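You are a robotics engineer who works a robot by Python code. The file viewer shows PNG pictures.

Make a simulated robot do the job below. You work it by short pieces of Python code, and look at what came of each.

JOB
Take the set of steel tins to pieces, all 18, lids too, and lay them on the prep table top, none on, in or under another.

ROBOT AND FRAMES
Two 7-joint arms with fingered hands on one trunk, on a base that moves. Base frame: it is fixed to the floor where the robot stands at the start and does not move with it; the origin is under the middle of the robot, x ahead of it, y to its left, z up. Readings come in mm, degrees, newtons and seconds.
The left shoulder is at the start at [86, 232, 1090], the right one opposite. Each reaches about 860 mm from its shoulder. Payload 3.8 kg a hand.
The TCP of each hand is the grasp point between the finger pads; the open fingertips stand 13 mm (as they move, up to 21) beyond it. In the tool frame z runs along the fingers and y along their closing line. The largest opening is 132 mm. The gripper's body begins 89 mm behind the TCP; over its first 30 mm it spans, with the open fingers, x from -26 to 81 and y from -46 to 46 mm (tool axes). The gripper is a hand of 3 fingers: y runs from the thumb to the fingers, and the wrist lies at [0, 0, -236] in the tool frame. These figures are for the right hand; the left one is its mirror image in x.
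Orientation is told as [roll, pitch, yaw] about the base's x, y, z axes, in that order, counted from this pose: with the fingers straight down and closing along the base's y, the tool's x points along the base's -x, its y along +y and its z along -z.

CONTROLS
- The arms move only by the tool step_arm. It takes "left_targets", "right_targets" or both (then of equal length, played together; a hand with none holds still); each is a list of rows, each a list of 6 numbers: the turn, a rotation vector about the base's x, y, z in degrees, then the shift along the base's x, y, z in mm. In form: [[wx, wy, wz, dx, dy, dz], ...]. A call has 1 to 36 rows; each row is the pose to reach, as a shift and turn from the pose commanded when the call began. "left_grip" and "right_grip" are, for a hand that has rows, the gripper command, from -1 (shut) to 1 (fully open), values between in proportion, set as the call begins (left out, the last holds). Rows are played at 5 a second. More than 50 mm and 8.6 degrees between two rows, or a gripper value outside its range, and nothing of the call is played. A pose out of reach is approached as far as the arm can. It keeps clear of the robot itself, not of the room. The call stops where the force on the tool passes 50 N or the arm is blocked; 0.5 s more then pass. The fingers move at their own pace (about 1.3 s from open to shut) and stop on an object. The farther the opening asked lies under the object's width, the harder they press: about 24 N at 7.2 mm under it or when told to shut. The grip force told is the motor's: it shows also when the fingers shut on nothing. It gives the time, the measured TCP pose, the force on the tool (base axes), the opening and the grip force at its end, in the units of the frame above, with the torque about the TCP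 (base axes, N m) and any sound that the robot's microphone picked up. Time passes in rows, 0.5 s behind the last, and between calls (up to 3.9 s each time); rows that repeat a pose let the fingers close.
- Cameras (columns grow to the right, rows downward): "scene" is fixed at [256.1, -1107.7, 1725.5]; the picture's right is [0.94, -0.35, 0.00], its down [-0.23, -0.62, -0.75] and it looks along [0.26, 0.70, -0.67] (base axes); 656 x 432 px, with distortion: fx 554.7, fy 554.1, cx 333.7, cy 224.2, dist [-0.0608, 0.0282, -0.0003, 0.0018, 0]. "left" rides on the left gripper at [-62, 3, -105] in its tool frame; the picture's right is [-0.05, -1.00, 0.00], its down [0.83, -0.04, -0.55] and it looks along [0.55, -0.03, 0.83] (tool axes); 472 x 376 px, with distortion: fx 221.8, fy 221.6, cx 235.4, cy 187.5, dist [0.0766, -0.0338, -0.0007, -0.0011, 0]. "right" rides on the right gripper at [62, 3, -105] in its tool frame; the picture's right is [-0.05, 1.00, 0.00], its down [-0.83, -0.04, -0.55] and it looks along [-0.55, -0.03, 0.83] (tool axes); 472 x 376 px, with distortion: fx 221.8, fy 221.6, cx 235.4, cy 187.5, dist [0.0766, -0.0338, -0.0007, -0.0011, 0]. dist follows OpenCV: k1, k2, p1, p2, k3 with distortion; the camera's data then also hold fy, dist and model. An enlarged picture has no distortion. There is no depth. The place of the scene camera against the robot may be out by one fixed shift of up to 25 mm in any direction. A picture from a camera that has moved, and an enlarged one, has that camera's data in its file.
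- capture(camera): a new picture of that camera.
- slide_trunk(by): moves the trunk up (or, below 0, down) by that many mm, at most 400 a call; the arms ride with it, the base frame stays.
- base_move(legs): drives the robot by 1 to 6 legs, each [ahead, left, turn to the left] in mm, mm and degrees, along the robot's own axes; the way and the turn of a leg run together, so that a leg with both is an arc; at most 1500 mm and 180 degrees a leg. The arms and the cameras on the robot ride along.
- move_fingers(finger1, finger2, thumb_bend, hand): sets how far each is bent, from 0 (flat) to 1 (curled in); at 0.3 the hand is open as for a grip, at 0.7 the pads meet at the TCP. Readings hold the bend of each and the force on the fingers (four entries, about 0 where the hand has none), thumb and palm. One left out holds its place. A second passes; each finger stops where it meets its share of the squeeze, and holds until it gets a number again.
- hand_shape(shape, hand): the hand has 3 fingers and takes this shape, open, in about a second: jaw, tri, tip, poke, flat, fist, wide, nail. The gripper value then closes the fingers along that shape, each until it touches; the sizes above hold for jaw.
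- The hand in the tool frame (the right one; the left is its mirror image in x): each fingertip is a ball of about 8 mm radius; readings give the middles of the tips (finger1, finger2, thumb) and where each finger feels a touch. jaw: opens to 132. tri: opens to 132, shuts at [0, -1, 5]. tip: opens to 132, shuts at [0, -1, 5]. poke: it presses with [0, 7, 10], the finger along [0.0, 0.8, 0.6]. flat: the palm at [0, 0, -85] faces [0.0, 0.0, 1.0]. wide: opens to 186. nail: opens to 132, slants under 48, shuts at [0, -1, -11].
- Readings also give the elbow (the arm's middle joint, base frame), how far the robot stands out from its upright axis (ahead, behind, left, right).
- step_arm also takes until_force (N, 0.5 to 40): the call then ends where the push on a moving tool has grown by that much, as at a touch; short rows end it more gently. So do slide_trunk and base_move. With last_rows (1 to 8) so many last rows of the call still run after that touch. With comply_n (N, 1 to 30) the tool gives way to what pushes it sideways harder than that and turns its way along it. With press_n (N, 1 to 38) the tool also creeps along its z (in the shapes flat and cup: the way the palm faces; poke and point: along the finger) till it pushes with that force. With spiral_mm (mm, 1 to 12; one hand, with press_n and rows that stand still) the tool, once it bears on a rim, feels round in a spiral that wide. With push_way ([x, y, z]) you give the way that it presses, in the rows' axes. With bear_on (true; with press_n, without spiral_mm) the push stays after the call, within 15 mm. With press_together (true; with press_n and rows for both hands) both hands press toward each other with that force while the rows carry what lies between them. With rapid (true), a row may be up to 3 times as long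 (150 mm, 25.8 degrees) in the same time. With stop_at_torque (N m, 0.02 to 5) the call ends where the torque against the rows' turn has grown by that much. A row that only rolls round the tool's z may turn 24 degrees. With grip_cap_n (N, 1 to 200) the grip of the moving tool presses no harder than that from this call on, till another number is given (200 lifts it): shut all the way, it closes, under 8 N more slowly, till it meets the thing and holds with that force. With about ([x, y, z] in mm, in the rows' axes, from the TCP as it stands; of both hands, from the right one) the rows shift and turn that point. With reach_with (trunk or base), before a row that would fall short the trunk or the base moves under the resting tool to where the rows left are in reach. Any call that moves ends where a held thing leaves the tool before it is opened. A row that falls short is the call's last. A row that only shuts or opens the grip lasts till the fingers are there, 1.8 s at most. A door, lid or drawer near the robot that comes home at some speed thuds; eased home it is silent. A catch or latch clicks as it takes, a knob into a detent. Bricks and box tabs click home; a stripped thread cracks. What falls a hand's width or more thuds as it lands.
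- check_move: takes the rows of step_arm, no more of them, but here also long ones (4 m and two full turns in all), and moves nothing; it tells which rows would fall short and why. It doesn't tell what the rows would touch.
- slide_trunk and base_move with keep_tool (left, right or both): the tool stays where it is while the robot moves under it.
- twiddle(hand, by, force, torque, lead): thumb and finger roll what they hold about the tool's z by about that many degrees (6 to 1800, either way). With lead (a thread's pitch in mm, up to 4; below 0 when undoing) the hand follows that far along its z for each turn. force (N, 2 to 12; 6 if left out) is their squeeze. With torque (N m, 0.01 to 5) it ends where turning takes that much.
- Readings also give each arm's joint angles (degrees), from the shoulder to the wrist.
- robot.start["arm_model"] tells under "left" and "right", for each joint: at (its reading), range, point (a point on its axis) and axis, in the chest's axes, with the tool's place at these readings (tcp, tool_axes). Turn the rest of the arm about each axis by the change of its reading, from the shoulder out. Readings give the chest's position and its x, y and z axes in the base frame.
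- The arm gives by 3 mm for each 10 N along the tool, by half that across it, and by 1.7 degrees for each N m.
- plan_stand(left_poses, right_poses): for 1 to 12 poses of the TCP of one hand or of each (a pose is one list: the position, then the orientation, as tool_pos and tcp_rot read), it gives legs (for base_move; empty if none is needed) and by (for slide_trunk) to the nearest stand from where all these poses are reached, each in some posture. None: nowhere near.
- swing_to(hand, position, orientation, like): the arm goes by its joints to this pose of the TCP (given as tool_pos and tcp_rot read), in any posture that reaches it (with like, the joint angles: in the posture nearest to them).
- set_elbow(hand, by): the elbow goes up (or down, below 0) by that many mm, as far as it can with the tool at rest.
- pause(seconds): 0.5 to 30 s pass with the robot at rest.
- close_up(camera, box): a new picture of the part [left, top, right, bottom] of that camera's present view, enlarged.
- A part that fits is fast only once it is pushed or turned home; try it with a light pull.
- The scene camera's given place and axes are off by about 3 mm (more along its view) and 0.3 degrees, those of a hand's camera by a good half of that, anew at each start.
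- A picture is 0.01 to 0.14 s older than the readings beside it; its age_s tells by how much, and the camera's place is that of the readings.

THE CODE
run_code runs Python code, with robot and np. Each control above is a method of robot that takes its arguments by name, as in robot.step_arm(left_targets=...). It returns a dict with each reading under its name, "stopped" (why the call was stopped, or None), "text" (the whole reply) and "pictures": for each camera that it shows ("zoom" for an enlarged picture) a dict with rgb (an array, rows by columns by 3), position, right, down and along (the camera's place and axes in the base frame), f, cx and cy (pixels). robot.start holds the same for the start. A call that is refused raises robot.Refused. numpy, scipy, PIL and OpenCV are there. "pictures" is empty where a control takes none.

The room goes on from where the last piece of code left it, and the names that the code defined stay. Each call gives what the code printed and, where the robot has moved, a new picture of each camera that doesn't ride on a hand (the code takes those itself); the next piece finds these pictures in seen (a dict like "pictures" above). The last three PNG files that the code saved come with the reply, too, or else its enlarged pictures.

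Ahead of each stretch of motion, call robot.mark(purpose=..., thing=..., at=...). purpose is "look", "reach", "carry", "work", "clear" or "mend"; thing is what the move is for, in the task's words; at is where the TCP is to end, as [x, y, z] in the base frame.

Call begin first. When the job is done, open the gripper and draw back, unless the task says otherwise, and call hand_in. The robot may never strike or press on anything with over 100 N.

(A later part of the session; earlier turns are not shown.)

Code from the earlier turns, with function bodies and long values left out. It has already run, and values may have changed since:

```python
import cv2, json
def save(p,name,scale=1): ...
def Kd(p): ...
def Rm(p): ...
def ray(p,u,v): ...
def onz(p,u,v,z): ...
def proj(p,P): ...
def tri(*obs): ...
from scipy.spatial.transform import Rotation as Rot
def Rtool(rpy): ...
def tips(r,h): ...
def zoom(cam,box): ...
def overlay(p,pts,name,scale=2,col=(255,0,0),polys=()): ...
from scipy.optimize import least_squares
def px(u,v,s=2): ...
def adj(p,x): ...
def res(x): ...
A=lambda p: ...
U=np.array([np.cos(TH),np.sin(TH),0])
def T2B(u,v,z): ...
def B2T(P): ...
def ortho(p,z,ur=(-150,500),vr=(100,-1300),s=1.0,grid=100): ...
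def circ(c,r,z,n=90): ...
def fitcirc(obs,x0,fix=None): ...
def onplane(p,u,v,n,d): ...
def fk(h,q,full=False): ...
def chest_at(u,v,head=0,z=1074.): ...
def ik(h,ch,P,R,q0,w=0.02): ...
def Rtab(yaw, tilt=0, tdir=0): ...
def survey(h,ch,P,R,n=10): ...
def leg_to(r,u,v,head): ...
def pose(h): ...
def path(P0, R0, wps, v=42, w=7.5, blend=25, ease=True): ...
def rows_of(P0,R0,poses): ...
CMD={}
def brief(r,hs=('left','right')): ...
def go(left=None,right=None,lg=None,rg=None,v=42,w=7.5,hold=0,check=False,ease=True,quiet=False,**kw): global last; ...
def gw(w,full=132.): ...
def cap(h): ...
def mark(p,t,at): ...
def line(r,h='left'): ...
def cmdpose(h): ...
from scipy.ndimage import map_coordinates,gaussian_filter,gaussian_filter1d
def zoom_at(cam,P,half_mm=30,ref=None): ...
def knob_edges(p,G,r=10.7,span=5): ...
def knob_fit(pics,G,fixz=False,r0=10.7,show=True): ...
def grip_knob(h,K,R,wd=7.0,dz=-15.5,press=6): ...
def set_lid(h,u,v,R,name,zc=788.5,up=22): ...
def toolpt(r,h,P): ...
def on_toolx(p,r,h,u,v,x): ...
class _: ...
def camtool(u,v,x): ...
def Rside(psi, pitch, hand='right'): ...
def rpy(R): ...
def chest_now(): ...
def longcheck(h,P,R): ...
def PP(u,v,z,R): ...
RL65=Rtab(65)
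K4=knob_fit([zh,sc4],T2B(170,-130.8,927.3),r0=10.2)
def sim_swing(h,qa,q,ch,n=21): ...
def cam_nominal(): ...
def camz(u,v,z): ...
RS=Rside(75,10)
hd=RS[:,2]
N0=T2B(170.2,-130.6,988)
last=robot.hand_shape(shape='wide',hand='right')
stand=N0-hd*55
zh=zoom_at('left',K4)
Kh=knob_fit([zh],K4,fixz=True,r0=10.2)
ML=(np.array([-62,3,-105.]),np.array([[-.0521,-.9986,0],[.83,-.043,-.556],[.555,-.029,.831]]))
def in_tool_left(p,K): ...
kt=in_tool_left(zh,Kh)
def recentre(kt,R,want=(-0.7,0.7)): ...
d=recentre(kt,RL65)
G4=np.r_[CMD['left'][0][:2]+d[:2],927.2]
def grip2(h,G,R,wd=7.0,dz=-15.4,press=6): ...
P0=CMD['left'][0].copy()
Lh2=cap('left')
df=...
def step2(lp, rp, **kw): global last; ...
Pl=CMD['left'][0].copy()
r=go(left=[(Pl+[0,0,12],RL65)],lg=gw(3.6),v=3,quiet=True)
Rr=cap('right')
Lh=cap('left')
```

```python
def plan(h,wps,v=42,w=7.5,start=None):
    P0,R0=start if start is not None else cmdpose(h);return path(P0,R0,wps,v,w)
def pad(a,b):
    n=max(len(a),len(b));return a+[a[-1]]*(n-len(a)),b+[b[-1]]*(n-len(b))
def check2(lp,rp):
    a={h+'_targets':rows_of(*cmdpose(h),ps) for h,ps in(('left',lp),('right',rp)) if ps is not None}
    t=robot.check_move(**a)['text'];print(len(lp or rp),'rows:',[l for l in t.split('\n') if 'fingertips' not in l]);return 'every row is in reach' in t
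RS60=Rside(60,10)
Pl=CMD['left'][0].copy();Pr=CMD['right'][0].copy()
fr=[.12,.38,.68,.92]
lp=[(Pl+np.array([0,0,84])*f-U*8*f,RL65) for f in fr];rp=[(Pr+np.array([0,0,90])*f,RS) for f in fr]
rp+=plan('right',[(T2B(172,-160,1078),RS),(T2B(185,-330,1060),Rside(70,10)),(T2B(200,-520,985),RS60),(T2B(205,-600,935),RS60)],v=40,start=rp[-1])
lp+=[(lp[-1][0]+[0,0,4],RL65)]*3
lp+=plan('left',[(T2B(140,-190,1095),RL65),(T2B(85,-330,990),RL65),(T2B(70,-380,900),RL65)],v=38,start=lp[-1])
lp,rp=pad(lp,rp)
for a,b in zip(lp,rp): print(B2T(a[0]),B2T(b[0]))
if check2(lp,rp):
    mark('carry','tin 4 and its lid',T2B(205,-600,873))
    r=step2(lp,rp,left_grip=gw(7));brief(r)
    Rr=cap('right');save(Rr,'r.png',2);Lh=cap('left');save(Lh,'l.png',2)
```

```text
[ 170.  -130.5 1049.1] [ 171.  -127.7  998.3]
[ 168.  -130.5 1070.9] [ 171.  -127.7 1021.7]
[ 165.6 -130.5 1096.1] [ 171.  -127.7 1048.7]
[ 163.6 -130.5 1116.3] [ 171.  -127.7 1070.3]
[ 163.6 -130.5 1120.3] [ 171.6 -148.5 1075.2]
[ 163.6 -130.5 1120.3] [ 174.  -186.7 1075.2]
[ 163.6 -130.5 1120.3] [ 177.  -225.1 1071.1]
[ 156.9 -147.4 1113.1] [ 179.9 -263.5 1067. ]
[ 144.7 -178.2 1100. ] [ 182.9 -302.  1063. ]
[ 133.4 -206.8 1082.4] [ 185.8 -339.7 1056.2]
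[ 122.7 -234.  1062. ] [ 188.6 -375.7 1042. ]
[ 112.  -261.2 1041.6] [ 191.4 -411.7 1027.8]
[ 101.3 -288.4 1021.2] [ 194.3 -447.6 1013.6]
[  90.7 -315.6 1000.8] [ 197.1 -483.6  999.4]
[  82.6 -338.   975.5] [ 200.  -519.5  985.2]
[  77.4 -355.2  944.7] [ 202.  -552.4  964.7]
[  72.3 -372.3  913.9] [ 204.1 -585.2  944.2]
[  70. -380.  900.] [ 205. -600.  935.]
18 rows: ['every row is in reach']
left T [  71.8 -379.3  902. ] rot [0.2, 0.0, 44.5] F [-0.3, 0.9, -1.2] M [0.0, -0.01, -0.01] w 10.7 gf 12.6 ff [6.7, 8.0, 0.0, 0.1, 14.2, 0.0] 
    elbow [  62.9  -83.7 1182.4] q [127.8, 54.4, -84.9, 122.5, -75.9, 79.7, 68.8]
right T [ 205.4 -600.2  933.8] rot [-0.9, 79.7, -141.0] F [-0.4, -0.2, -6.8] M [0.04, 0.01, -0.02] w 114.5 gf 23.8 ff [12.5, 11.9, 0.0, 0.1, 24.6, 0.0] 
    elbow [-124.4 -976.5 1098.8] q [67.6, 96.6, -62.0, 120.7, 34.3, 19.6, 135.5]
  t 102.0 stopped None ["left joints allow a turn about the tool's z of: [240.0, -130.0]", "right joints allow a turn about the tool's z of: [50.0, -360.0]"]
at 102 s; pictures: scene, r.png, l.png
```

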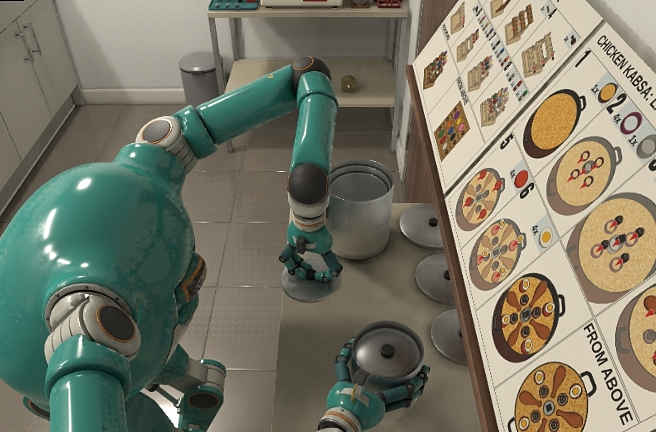

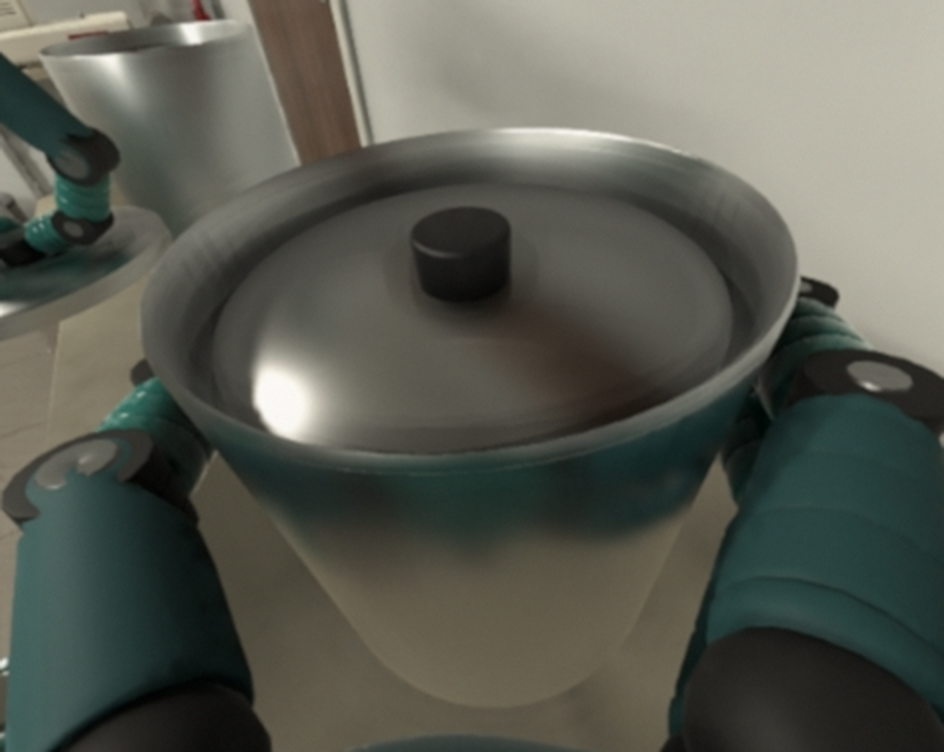

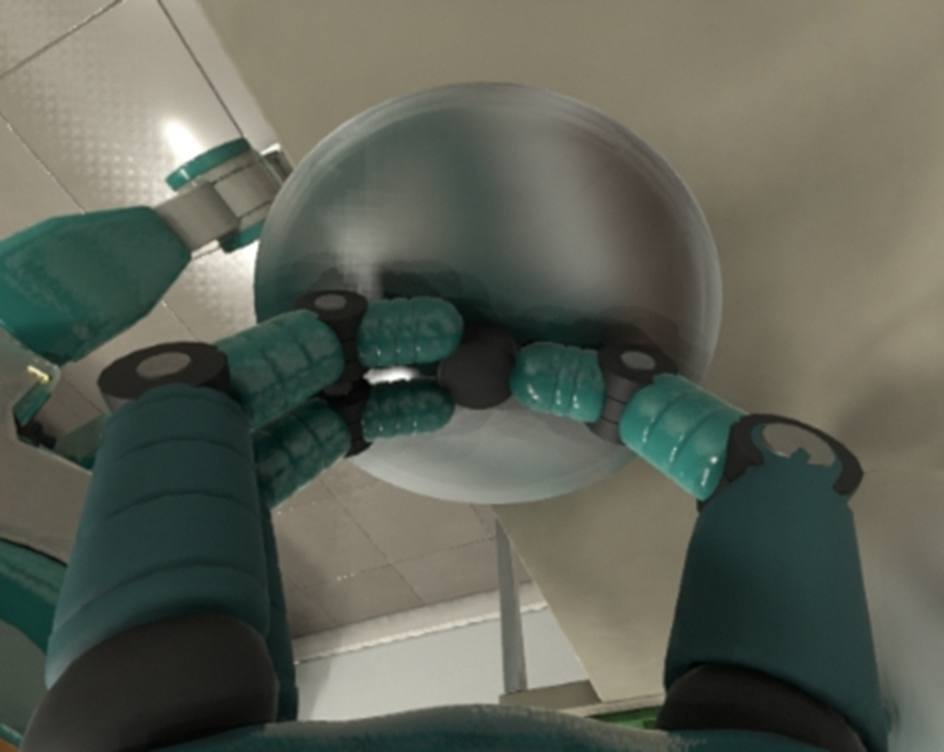

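```python
r=go(left=[(T2B(70,-385,794),RL65)],right=[(T2B(205,-601,881),RS60)],v=32,quiet=True);line(r);line(r,'right')
r=go(left=[(T2B(70,-385,783),RL65)],v=6,until_force=2.5,quiet=True);line(r)
Pl,_=pose('left')
r=go(left=[(T2B(70,-385,Pl[2]+.5),RL65)],right=[(T2B(205,-601,867),RS60)],lg=gw(30),v=6,until_force=7,quiet=True);line(r);line(r,'right')
Rr=cap('right');save(Rr,'r.png',2);Lh=cap('left');save(Lh,'l.png',2)
```

```text
[  69.7 -384.8  794.8] mF None F [0.2, -0.2, -0.7] tips [[-12.1, 11.9, -9.5], [11.3, 12.7, -9.8], [-0.1, -17.3, -10.6]] w 10.7 gf 12.1 [6.9, 8.1, 0.0, 0.0, 14.0, 0.0]  []
[ 205.  -602.2  880.2] mF None F [0.0, -0.8, -7.7] tips [[12.3, 65.3, 6.3], [-12.3, 65.7, 6.4], [0.1, -62.5, 5.0]] w 114.5 gf 24.2 [12.6, 12.0, 0.0, 0.0, 24.7, 0.0]  []
left T [  71.1 -385.9  791.7] rot [0.2, 0.0, 44.5] F [-0.5, 0.5, 0.4] M [0.0, 0.04, -0.01] w 11.0 gf 14.3 ff [7.5, 8.3, 0.0, 0.0, 13.6, 0.0] 
    elbow [  83.2 -102.7 1122.2] q [117.5, 48.3, -93.4, 121.4, -91.7, 71.8, 73.0]
  t 104.7 stopped stopped in row 3 (left hand): the force on the tool changed by as much as was asked; the commanded pose now lies on the row's line, as far along as the tool got ["left joints allow a turn about the tool's z of: [240.0, -100.0]", "stopped in row 3 (left hand): the force on the tool changed by as much as was asked; the commanded pose now lies on the row's line, as far along as the tool got"]
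[  71.1 -385.9  791.7] mF None F [-0.5, 0.5, 0.4] tips [[-12.1, 11.7, -11.1], [11.6, 13.0, -11.1], [-0.1, -17.3, -10.6]] w 11.0 gf 14.3 [7.5, 8.3, 0.0, 0.0, 13.6, 0.0] stopped in row 3 (left hand): the force on the tool changed by as much as was asked; the commanded pose now lies on the row's line, as far along as the tool got []
left T [  70.1 -382.7  788. ] rot [0.1, 0.1, 44.5] F [1.1, 0.2, -0.3] M [0.0, -0.03, -0.01] w 29.8 gf 0.0 ff [0.0, 0.0, 0.0, 0.1, 0.0, 0.0] 
    elbow [  82.1  -99.7 1119.4] q [117.2, 48.4, -93.6, 121.9, -92.2, 71.6, 73.4]
right T [ 204.7 -602.9  868.7] rot [-2.9, 79.5, -143.1] F [-0.5, -0.5, -4.2] M [0.22, 0.13, 0.03] w 114.3 gf 24.0 ff [13.2, 11.2, 0.0, 0.0, 23.9, 0.1] 
    elbow [-109.8 -970.1 1055.3] q [60.3, 89.3, -62.2, 115.1, 35.0, 22.0, 126.8]
  t 106.6 stopped stopped in row 4 (right hand): the force on the tool changed by as much as was asked; the commanded pose now lies on the row's line, as far along as the tool got ["left joints allow a turn about the tool's z of: [240.0, -100.0]", "right joints allow a turn about the tool's z of: [60.0, -360.0]", "stopped in row 4 (right hand): the force on the tool changed by as much as was asked; the commanded pose now lies on the row's line, as far along as the tool got"]
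[  70.1 -382.7  788. ] mF None F [1.1, 0.2, -0.3] tips [[-11.9, 22.7, -9.8], [12.3, 23.3, -9.6], [-0.6, -24.5, -12.4]] w 29.8 gf 0.0 [0.0, 0.0, 0.0, 0.1, 0.0, 0.0] stopped in row 4 (right hand): the force on the tool changed by as much as was asked; the commanded pose now lies on the row's line, as far along as the tool got []
[ 204.7 -602.9  868.7] mF None F [-0.5, -0.5, -4.2] tips [[11.7, 65.5, 5.1], [-12.3, 65.7, 6.4], [0.1, -62.5, 5.0]] w 114.3 gf 24.0 [13.2, 11.2, 0.0, 0.0, 23.9, 0.1] stopped in row 4 (right hand): the force on the tool changed by as much as was asked; the commanded pose now lies on the row's line, as far along as the tool got []
at 107 s; pictures: scene, r.png, l.png
```

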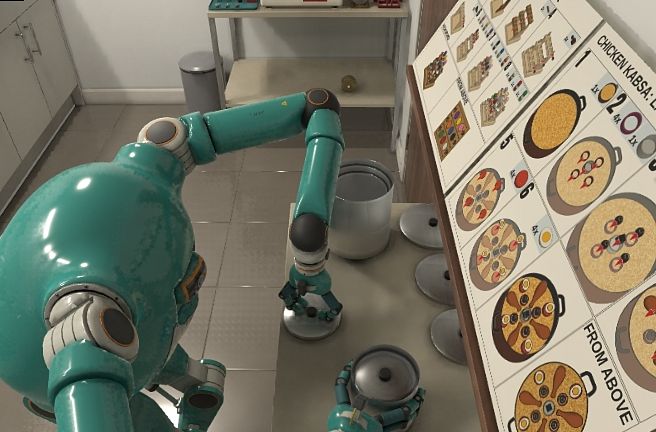

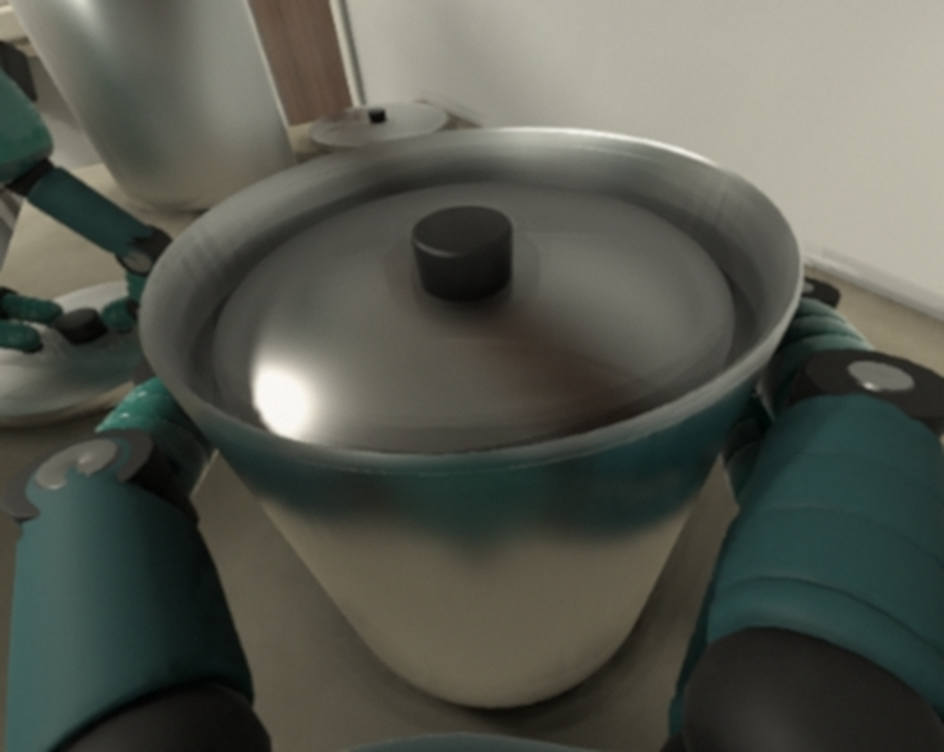

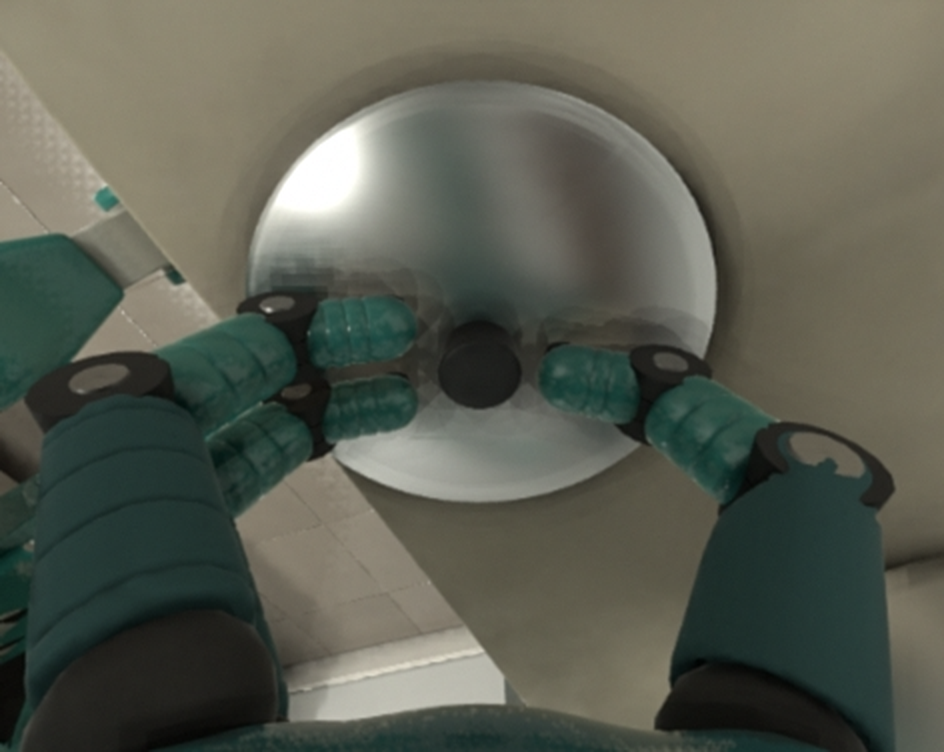

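```python
def resync(h,tol=1.8):
    P,R=pose(h)
    if h not in CMD or np.linalg.norm(CMD[h][0]-P)>tol: CMD[h]=(P,CMD[h][1] if h in CMD and np.degrees(Rot.from_matrix(CMD[h][1]@R.T).magnitude())<1.2 else R)
resync('left');resync('right')
r=go(right=[(T2B(205,-602,866),RS60)],v=3,quiet=True);line(r,'right')
mark('clear','tin 4',T2B(180,-645,948))
r=go(right=[],left=[(T2B(70,-384,815),RL65)],rg=gw(150,186),hold=1,quiet=True);line(r,'right')
sc5=zoom_at('scene',T2B(205,-602,908),60);K5=knob_fit([sc5,zoom_at('right',T2B(205,-602,908),22)],T2B(205,-602,908),r0=10.2)
RS70=Rside(70,10)
st5=np.r_[K5[:2],938]-RS70[:,2]*55
r=go(right=[(T2B(199,-612,915),RS60),(st5,RS70)],left=[(T2B(95,-385,900),RL65),(T2B(150,-385,960),RL65)],v=38,quiet=True);line(r);line(r,'right')
mark('reach','lid of tin 5',K5+[0,0,-15])
leg=leg_to(last,-298,-630,-20.4)
last=robot.base_move(legs=[leg],keep_tool='right');CMD.clear();brief(last);print(B2T([*last['robot x, y, heading'][:2],0]),last['robot x, y, heading'])
```

```text
[ 205.9 -601.   868.3] mF None F [0.2, -2.8, 0.9] tips [[11.7, 65.5, 5.1], [-11.8, 67.0, 5.6], [0.0, -61.1, 4.9]] w 114.2 gf 24.4 [14.1, 11.2, 0.0, 0.1, 23.0, 0.0]  []
[ 205.  -601.4  868.9] mF None F [-0.6, 0.8, -0.3] tips [[12.3, 73.8, 3.7], [-12.3, 74.9, 3.8], [0.1, -71.6, 4.7]] w 124.5 gf 0.2 [0.0, 0.1, 0.0, 0.0, 0.1, 0.0]  []
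knob T [ 201.9 -612.8  914. ] r 10.16 med res 0.11
[ 148.8 -386.4  961.6] mF None F [0.4, 0.8, 0.1] tips [[-11.9, 22.7, -9.8], [12.3, 23.3, -9.6], [-0.6, -24.5, -12.4]] w 29.9 gf 0.0 [0.0, 0.0, 0.1, 0.0, 0.0, 0.1]  []
[ 184.2 -661.9  947.5] mF None F [0.8, 0.4, -0.6] tips [[12.6, 83.2, 0.0], [-12.1, 83.3, 0.3], [0.3, -84.4, -0.8]] w 148.0 gf 0.1 [0.1, 0.0, 0.1, 0.0, 0.0, 0.0]  []
left T [ 164.4 -585.6  961.4] rot [0.1, 0.0, 44.4] F [-0.1, 0.3, -0.4] M [0.01, 0.0, 0.0] w 29.9 gf 0.0 ff [0.0, 0.0, 0.0, 0.1, 0.0, 0.0] 
    elbow [  78.2 -297.5 1198.6] q [128.8, 51.8, -81.5, 103.0, -71.5, 87.9, 53.6]
right T [ 183.6 -658.1  946.8] rot [2.3, 80.1, -128.1] F [0.5, 0.3, -0.8] M [-0.03, 0.02, 0.0] w 148.0 gf 0.2 ff [0.0, 0.0, 0.0, 0.0, 0.0, 0.1] 
    elbow [  -32.6 -1135.9  1052.5] q [77.1, 78.8, -64.7, 127.0, 19.2, 2.3, 147.1]
  t 115.3 stopped None []
[-295.8 -628.5    0. ] [68.9, -480.2, -20.6]
at 115 s; pictures: scene, k0.png, k1.png
```

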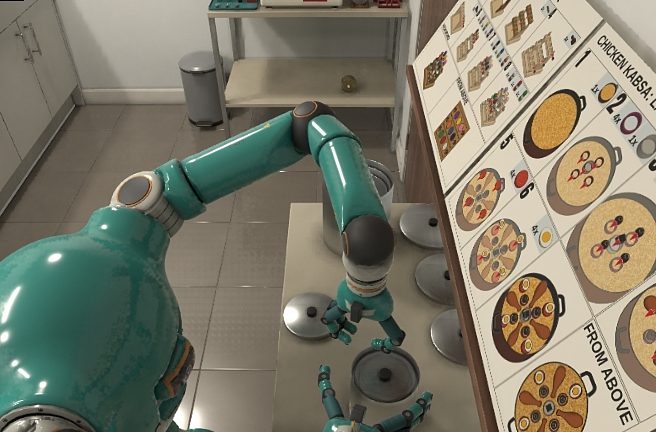

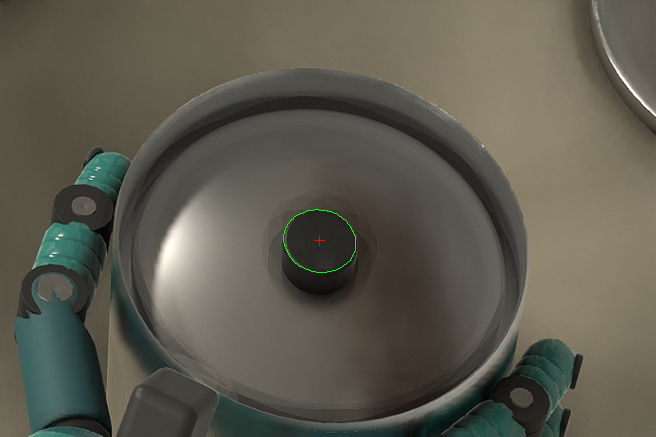

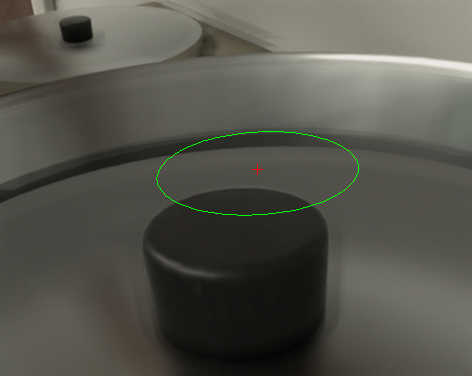

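```python
g=onz(sc5,320,241,906)
sc5=zoom_at('scene',g,62);zh=zoom_at('left',g,28);zr=zoom_at('right',g,22)
K5=knob_fit([sc5,zh,zr],g,r0=10.2)
def rim_fit(pics,G,r,span=4,fixz=False,name=None):
    # strongest edge near a predicted rim circle (outer silhouette half only)
    G=np.array(G,float)
    for sp in(span,2,1.2):
        obs=[]
        for p in pics:
            g=gaussian_filter(p['rgb'].astype(float),(1,1,0));c=np.array(p['position'])-G;c2=c[:2]/np.linalg.norm(c[:2]);rr=np.arange(r-sp,r+sp,.1);H,W=g.shape[:2]
            for a in np.radians(np.arange(0,360,6)):
                n=np.array([np.cos(a),np.sin(a),0])
                if n[:2]@c[:2]>r: continue
                q=proj(p,G+rr[:,None]*n)
                if q.min()<2 or q[:,0].max()>W-3 or q[:,1].max()>H-3: continue
                pr=np.array([map_coordinates(g[...,k],[q[:,1],q[:,0]],order=1) for k in range(3)])
                d=np.linalg.norm(gaussian_filter1d(pr,2,order=1,axis=1),axis=0);i=np.argmax(d)
                if 1<i<len(rr)-2: obs.append(ray(p,*q[i]))
        O=np.array([o for o,w in obs]);Wd=np.array([w for o,w in obs]);z0=G[2]
        def f(x):
            X=O+Wd*((x[2]-O[:,2])/Wd[:,2])[:,None]
            return np.r_[np.linalg.norm(X[:,:2]-x[:2],axis=1)-x[3],(x[2]-z0)*(50 if fixz else .05)]
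        s=least_squares(f,np.r_[G,r],loss='cauchy',f_scale=.4);G=s.x[:3];r=s.x[3]
    print('rim T',B2T(G),'r',round(r,1),'n',len(obs),'res',round(float(np.median(np.abs(s.fun))),2))
    if name:
        for i,p in enumerate(pics): overlay(p,[G],f'{name}{i}.png',scale=1,polys=[circ(G,r,G[2])])
    return G,r
zl2=zoom_at('left',K5,75);zr2=zoom_at('right',K5,55)
T4c,R4=rim_fit([sc5,zl2,zr2],K5+[0,0,1.5],58,name='m')
```

```text
knob T [ 202.8 -606.5  904.5] r 10.19 med res 0.12
rim T [ 204.7 -604.6  905.8] r 57.6 n 116 res 0.38
at 115 s; pictures: m0.png, m1.png, m2.png
```

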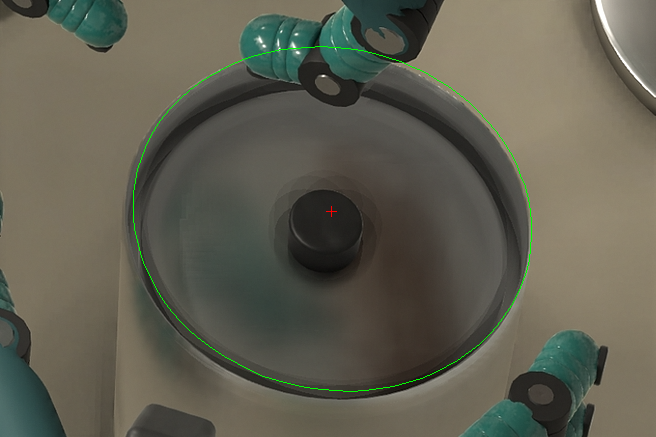

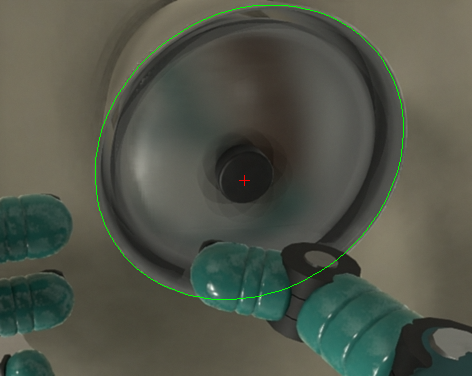

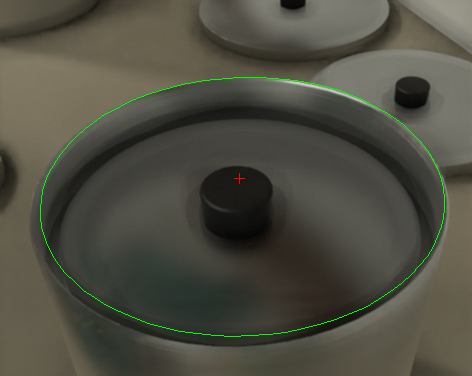

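```python
def to_knob(K,R,name,op=26,via=(),right=None,rg=None,hover=-10.2):
    mark('reach',name,K+[0,0,-15])
    r=go(left=list(via)+[(K+[0,0,14],R),(K+[0,0,hover],R)],right=right,lg=gw(op),rg=rg,v=35,hold=1,quiet=True);line(r)
    zh=zoom_at('left',K);Kh=knob_fit([zh],K,fixz=True,r0=10.2);kt=in_tool_left(zh,Kh);print('in tool',kt)
    return np.r_[CMD['left'][0][:2]+recentre(kt,R,want=(-0.9,-0.3))[:2],K[2]]
resync('left');resync('right')
N5=np.r_[K5[:2],934];st5=N5-RS70[:,2]*55
G5=to_knob(K5,RL65,'lid of tin 5',via=[(K5+[0,0,42]-U*6,RL65)],right=[(st5,RS70)],rg=gw(138,186));print(B2T(G5))
Rr=cap('right');save(Rr,'r.png',2)
if np.linalg.norm(G5-K5)<5 and abs(last['left_contact_force'][2])<2:
    r=grip2('left',G5,RL65,wd=6)
    mark('carry','tin 5',np.r_[K5[:2],972])
    r=go(left=[(CMD['left'][0]+[0,0,12],RL65)],v=4,quiet=True);line(r)
Lh=cap('left');save(Lh,'l.png',2)
```

```text
[ 203.6 -606.4  895.1] mF None F [0.4, -0.4, 0.2] tips [[-12.5, 20.9, -11.4], [11.9, 20.9, -11.6], [0.0, -21.8, -12.2]] w 25.4 gf 0.1 [0.1, 0.0, 0.1, 0.0, 0.0, 0.0]  []
knob T [ 206.3 -602.5  904.5] r 10.15 med res 0.04
in tool [ -4.7  -3.4 -11.5]
[ 207.2 -604.4  904.5]
[ 207.1 -604.3  889.4] mF None F [0.3, -0.8, 0.5] tips [[-12.5, 20.9, -11.4], [11.9, 20.9, -11.6], [0.0, -21.8, -12.2]] w 25.4 gf 0.0 [0.0, 0.0, 0.1, 0.0, 0.1, 0.0]  []
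[ 206.4 -605.2  888. ] mF [0.22, 0.79, 5.87] F [0.2, 0.7, 6.1] tips [[-12.1, 11.9, -12.5], [10.9, 14.8, -11.1], [-0.2, -16.3, -13.0]] w 14.2 gf 24.2 [8.7, 13.0, 0.0, 0.0, 19.5, 0.0]  []
[ 207.2 -603.3  895. ] mF None F [0.7, 0.4, -6.0] tips [[-11.9, 12.0, -10.9], [12.7, 14.7, -10.2], [-0.2, -16.3, -13.0]] w 11.5 gf 19.3 [7.8, 10.6, 0.1, 0.0, 15.2, 0.0]  []
at 122 s; pictures: scene, k0.png, r.png, l.png
```

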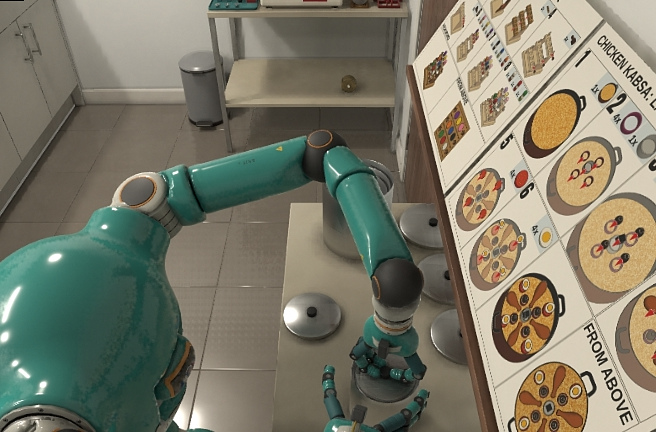

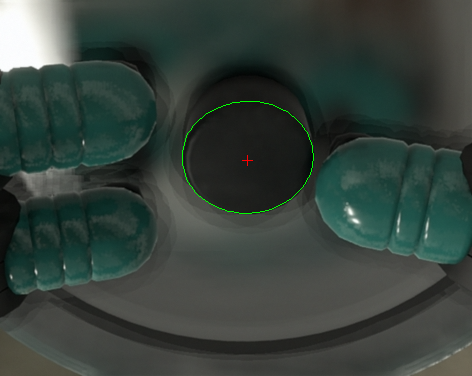

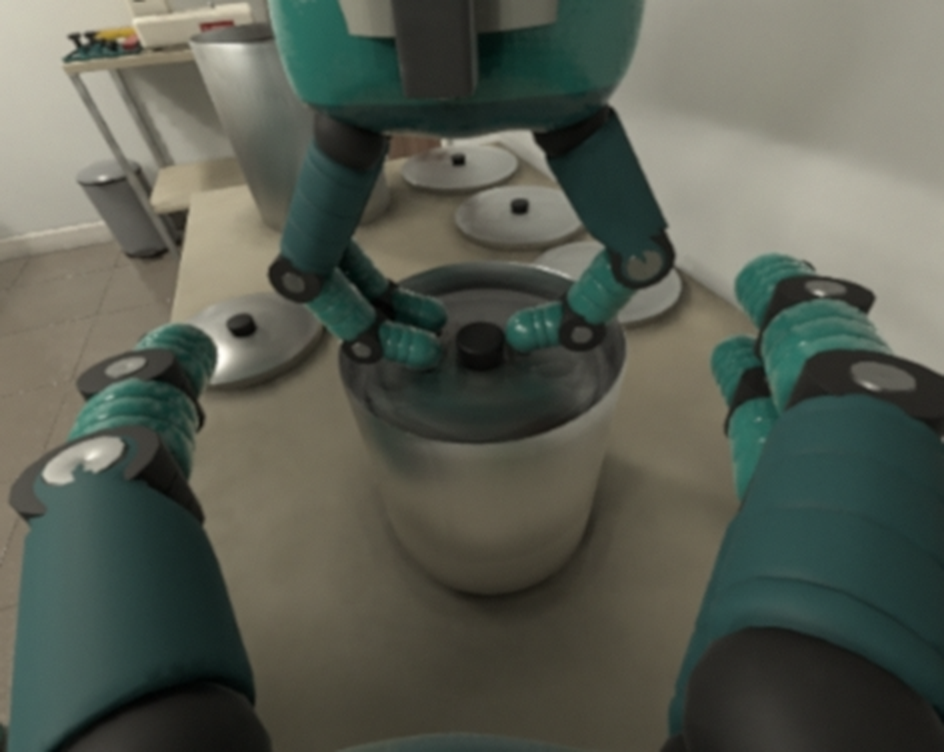

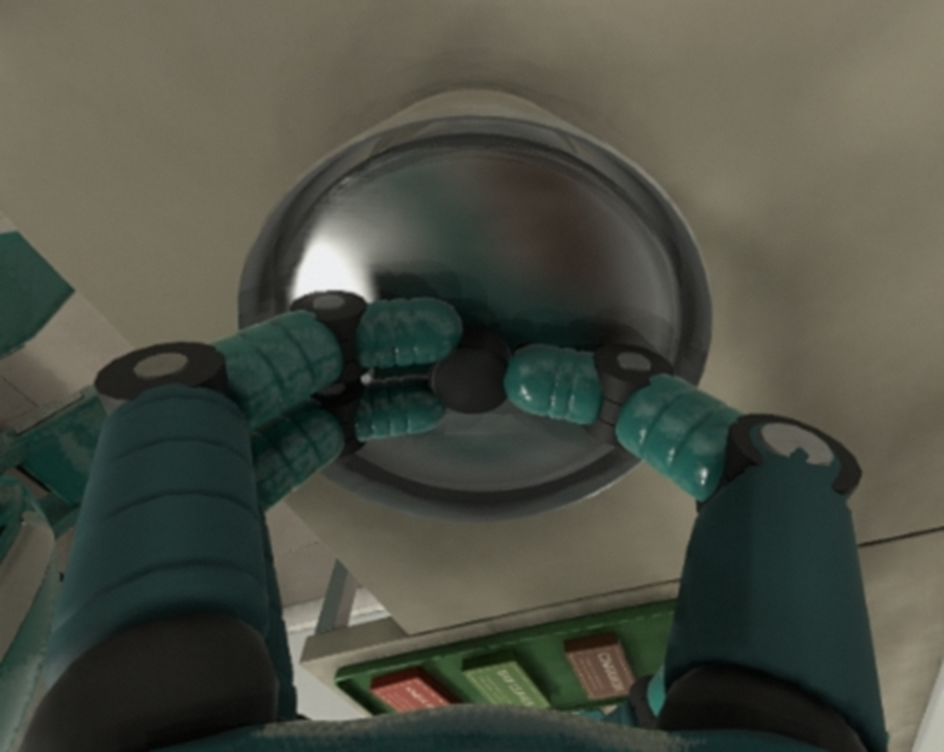

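```python
def handover(C,zl,zr,RL,RR,name,fr=(.08,.27,.53,.78,.94,1.0),frr=(0,0,.1,.45,.82,1),pop=True,wd=3.0):
    Pl=CMD['left'][0].copy();Pe=np.r_[C[:2],zl];S=CMD['right'][0].copy();N=np.r_[C[:2],zr]+RR[:,2]*2
    r=step2([(Pl+(Pe-Pl)*f,RL) for f in fr],[(S+(N-S)*f,RR) for f in frr]);line(r);line(r,'right')
    if r['stopped'] or r['left_gripper_width']<7: return None
    r=go(right=[],rg=-1,hold=3,quiet=True);line(r);line(r,'right')
    if not pop or r['right_grasp_force']<20: return r
    mark('work','lid of '+name,Pe+[0,0,16])
    r=go(left=[(Pe+[0,0,15],RL)],lg=gw(wd),v=3.5,hold=1,quiet=True);line(r);line(r,'right')
    return r
r=handover(T2B(205.5,-604.5,0),972,934,RL65,RS70,'tin 5',wd=2.9)
Rr=cap('right');save(Rr,'r.png',2);Lh=cap('left');save(Lh,'l.png',2)
```

```text
[ 205.2 -604.7  971.3] mF None F [0.3, -0.2, -5.9] tips [[-12.2, 11.8, -10.1], [12.7, 14.7, -10.2], [0.4, -16.2, -11.9]] w 11.3 gf 17.8 [7.6, 10.1, 0.0, 0.0, 13.8, 0.0]  []
[ 207.9 -602.2  934.2] mF None F [0.4, 0.2, 0.8] tips [[12.5, 76.8, 4.3], [-11.7, 77.0, 4.1], [-0.1, -78.1, 2.1]] w 135.6 gf 0.0 [0.0, 0.0, 0.0, 0.0, 0.1, 0.0]  []
[ 205.1 -604.6  971. ] mF [-0.32, 0.09, -5.79] F [-1.0, 0.4, -6.0] tips [[-11.8, 11.8, -11.0], [12.7, 14.7, -10.2], [0.4, -16.2, -11.9]] w 11.6 gf 18.0 [7.2, 11.3, 0.0, 0.1, 13.2, 0.0]  []
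[ 207.9 -602.2  934.2] mF [0.48, -0.08, -0.04] F [1.9, -0.6, -0.6] tips [[11.9, 55.7, 5.3], [-11.6, 57.4, 5.5], [0.6, -56.1, 4.2]] w 97.0 gf 24.3 [12.6, 11.3, 0.0, 0.1, 22.6, 0.0]  []
[ 206.1 -604.4  987.6] mF None F [-0.8, -0.7, -0.4] tips [[-11.8, 11.8, -11.0], [12.7, 14.7, -10.2], [0.4, -16.2, -11.9]] w 11.5 gf 24.0 [10.2, 14.7, 0.0, 0.0, 20.2, 0.0]  ['heard: pop']
[ 205.6 -602.6  932.8] mF None F [0.6, 0.1, 0.5] tips [[11.9, 55.7, 5.3], [-11.6, 57.4, 5.5], [0.6, -56.1, 4.2]] w 97.0 gf 23.8 [12.1, 11.3, 0.1, 0.0, 23.0, 0.1]  ['heard: pop']
at 128 s; pictures: scene, r.png, l.png
```

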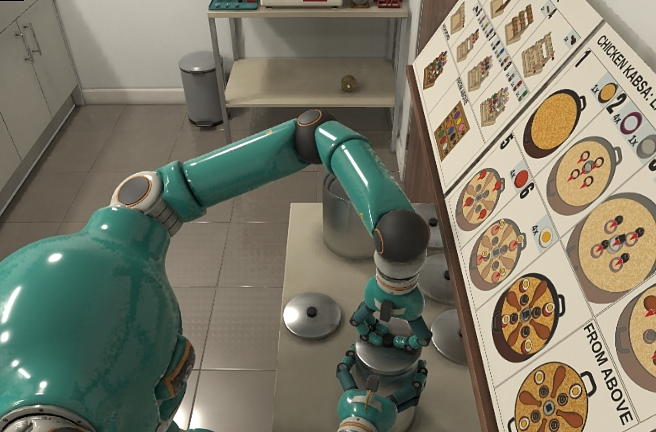

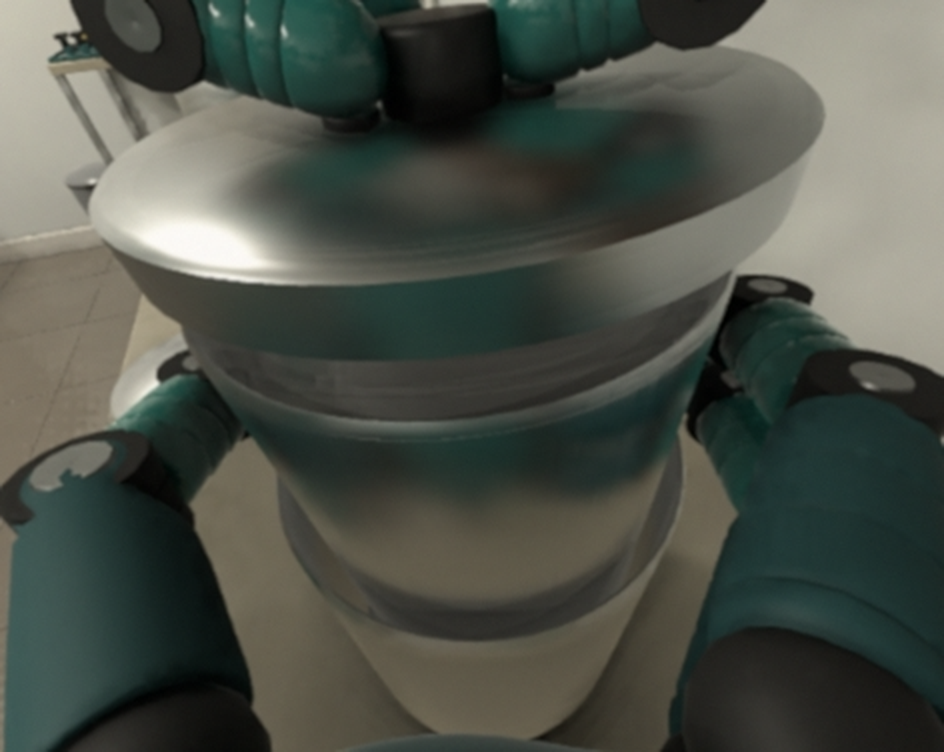

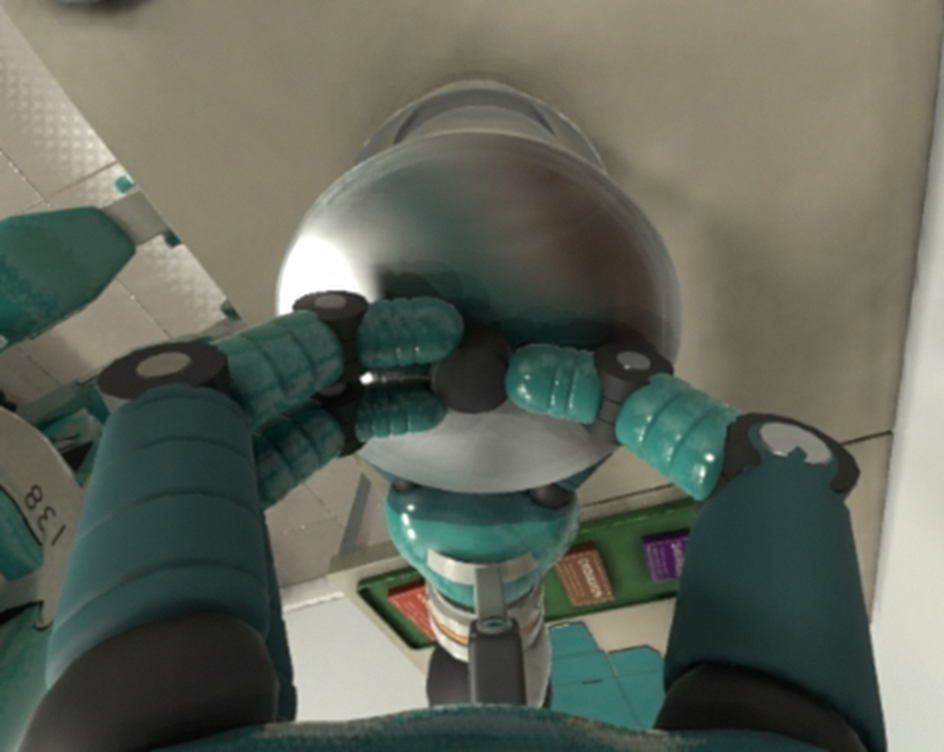

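```python
Pl=CMD['left'][0].copy();Pr=CMD['right'][0].copy()
lp=plan('left',[(T2B(195,-575,1012),RL65),(T2B(150,-450,1005),RL65),(T2B(80,-300,900),Rtab(70)),(T2B(60,-262,840),Rtab(70)),(T2B(58,-256,795),Rtab(70))],v=42)
rp=[(Pr+[0,0,2],RS70),(Pr+[0,0,12],RS70)]
rp+=plan('right',[(Pr+[0,0,56],RS70),(T2B(207,-650,990),RS70),(T2B(208,-732,965),RS70),(T2B(208,-734,857),RS70)],v=30,start=rp[-1])
lp,rp=pad(lp,rp)
for a,b in zip(lp,rp): print(B2T(a[0]),B2T(b[0]))
if check2(lp,rp):
    mark('carry','tin 5 and its lid',T2B(208,-734,848))
    r=step2(lp,rp,left_grip=gw(7.5));brief(r)
    if r['stopped'] is None:
        r=go(left=[(T2B(58,-256,783),Rtab(70))],v=6,until_force=2.5,quiet=True);line(r)
        r=go(left=[],right=[(T2B(208,-734,841),RS70)],lg=gw(28),v=6,until_force=6.5,quiet=True);line(r);line(r,'right')
Rr=cap('right');save(Rr,'r.png',2);Lh=cap('left');save(Lh,'l.png',2)
```

```text
[ 199.6 -588.  1001. ] [ 206.2 -602.6  935.7]
[ 187.2 -553.4 1010.8] [ 206.2 -602.6  945.7]
[ 173.5 -515.1 1008.6] [ 206.2 -602.6  961.3]
[ 159.7 -476.9 1006.5] [ 206.2 -602.8  989.7]
[ 145.7 -440.8  998.5] [ 206.7 -631.3  989.9]
[ 131.2 -409.6  976.7] [ 207.1 -659.4  987.1]
[ 116.6 -378.5  954.9] [ 207.4 -686.7  978.8]
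[ 102.1 -347.3  933.1] [ 207.8 -714.   970.5]
[  87.6 -316.2  911.3] [ 208.  -732.2  955.3]
[  74.7 -289.9  884.1] [ 208.  -732.7  926.8]
[  63.7 -269.   851. ] [ 208.  -733.2  898.3]
[  58.8 -258.4  813.1] [ 208.  -733.8  869.8]
[  58. -256.  795.] [ 208. -734.  857.]
13 rows: ['every row is in reach']
left T [  58.  -255.7  793.5] rot [-0.3, 0.2, 49.3] F [1.1, 0.5, -0.4] M [-0.02, 0.02, -0.01] w 12.2 gf 15.0 ff [5.8, 10.3, 0.0, 0.0, 14.2, 0.0] 
    elbow [-149.6  -86.5 1165.9] q [93.9, 108.6, -89.0, 131.7, -91.7, 63.3, 25.0]
right T [ 205.7 -733.7  856.3] rot [-0.5, 80.0, -130.7] F [-0.9, -0.1, -5.2] M [-0.01, -0.01, 0.01] w 96.9 gf 23.7 ff [12.0, 11.3, 0.0, 0.0, 23.2, 0.0] 
    elbow [  -50.9 -1144.9  1042.5] q [71.6, 80.3, -74.5, 111.9, 27.5, 23.2, 130.2]
  t 130.9 stopped None ["left joints allow a turn about the tool's z of: [190.0, -140.0]", "right joints allow a turn about the tool's z of: [70.0, -360.0]"]
left T [  58.8 -255.2  789.4] rot [-0.2, 0.1, 49.3] F [0.2, 0.2, -0.3] M [0.02, 0.02, -0.05] w 13.2 gf 17.6 ff [7.5, 11.2, 0.0, 0.0, 14.9, 0.0] 
    elbow [-146.5  -87.9 1163.6] q [93.1, 108.0, -89.0, 131.4, -92.5, 62.7, 25.5]
  t 132.1 stopped stopped in row 3 (left hand): the force on the tool changed by as much as was asked; the commanded pose now lies on the row's line, as far along as the tool got ["left joints allow a turn about the tool's z of: [190.0, -140.0]", "stopped in row 3 (left hand): the force on the tool changed by as much as was asked; the commanded pose now lies on the row's line, as far along as the tool got"]
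[  58.8 -255.2  789.4] mF None F [0.2, 0.2, -0.3] tips [[-11.8, 11.8, -11.0], [12.2, 13.8, -12.3], [0.4, -16.2, -11.9]] w 13.2 gf 17.6 [7.5, 11.2, 0.0, 0.0, 14.9, 0.0] stopped in row 3 (left hand): the force on the tool changed by as much as was asked; the commanded pose now lies on the row's line, as far along as the tool got []
left T [  59.  -255.3  789. ] rot [-0.3, 0.2, 49.3] F [0.0, 0.5, 0.1] M [0.0, 0.03, -0.01] w 27.1 gf 0.0 ff [0.0, 0.0, 0.0, 0.0, 0.0, 0.1] 
    elbow [-146.5  -87.9 1163.6] q [93.0, 107.8, -88.9, 131.4, -92.5, 62.7, 25.5]
right T [ 206.1 -733.   851.1] rot [-2.7, 80.1, -133.0] F [0.5, 0.6, -3.1] M [0.08, 0.11, 0.01] w 96.9 gf 24.2 ff [12.4, 11.0, 0.1, 0.1, 23.1, 0.0] 
    elbow [  -49.2 -1142.   1038.2] q [71.3, 79.6, -74.6, 111.2, 27.5, 23.5, 130.0]
  t 133.9 stopped stopped in row 4 (right hand): the force on the tool changed by as much as was asked; the commanded pose now lies on the row's line, as far along as the tool got ["left joints allow a turn about the tool's z of: [190.0, -140.0]", "right joints allow a turn about the tool's z of: [70.0, -360.0]", "stopped in row 4 (right hand): the force on the tool changed by as much as was asked; the commanded pose now lies on the row's line, as far along as the tool got"]
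[  59.  -255.3  789. ] mF None F [0.0, 0.5, 0.1] tips [[-12.4, 20.6, -10.4], [12.1, 21.4, -11.0], [0.1, -22.9, -12.4]] w 27.1 gf 0.0 [0.0, 0.0, 0.0, 0.0, 0.0, 0.1] stopped in row 4 (right hand): the force on the tool changed by as much as was asked; the commanded pose now lies on the row's line, as far along as the tool got []
[ 206.1 -733.   851.1] mF None F [0.5, 0.6, -3.1] tips [[11.9, 55.7, 5.3], [-11.6, 57.4, 5.5], [0.6, -56.1, 4.2]] w 96.9 gf 24.2 [12.4, 11.0, 0.1, 0.1, 23.1, 0.0] stopped in row 4 (right hand): the force on the tool changed by as much as was asked; the commanded pose now lies on the row's line, as far along as the tool got []
at 134 s; pictures: scene, r.png, l.png
```

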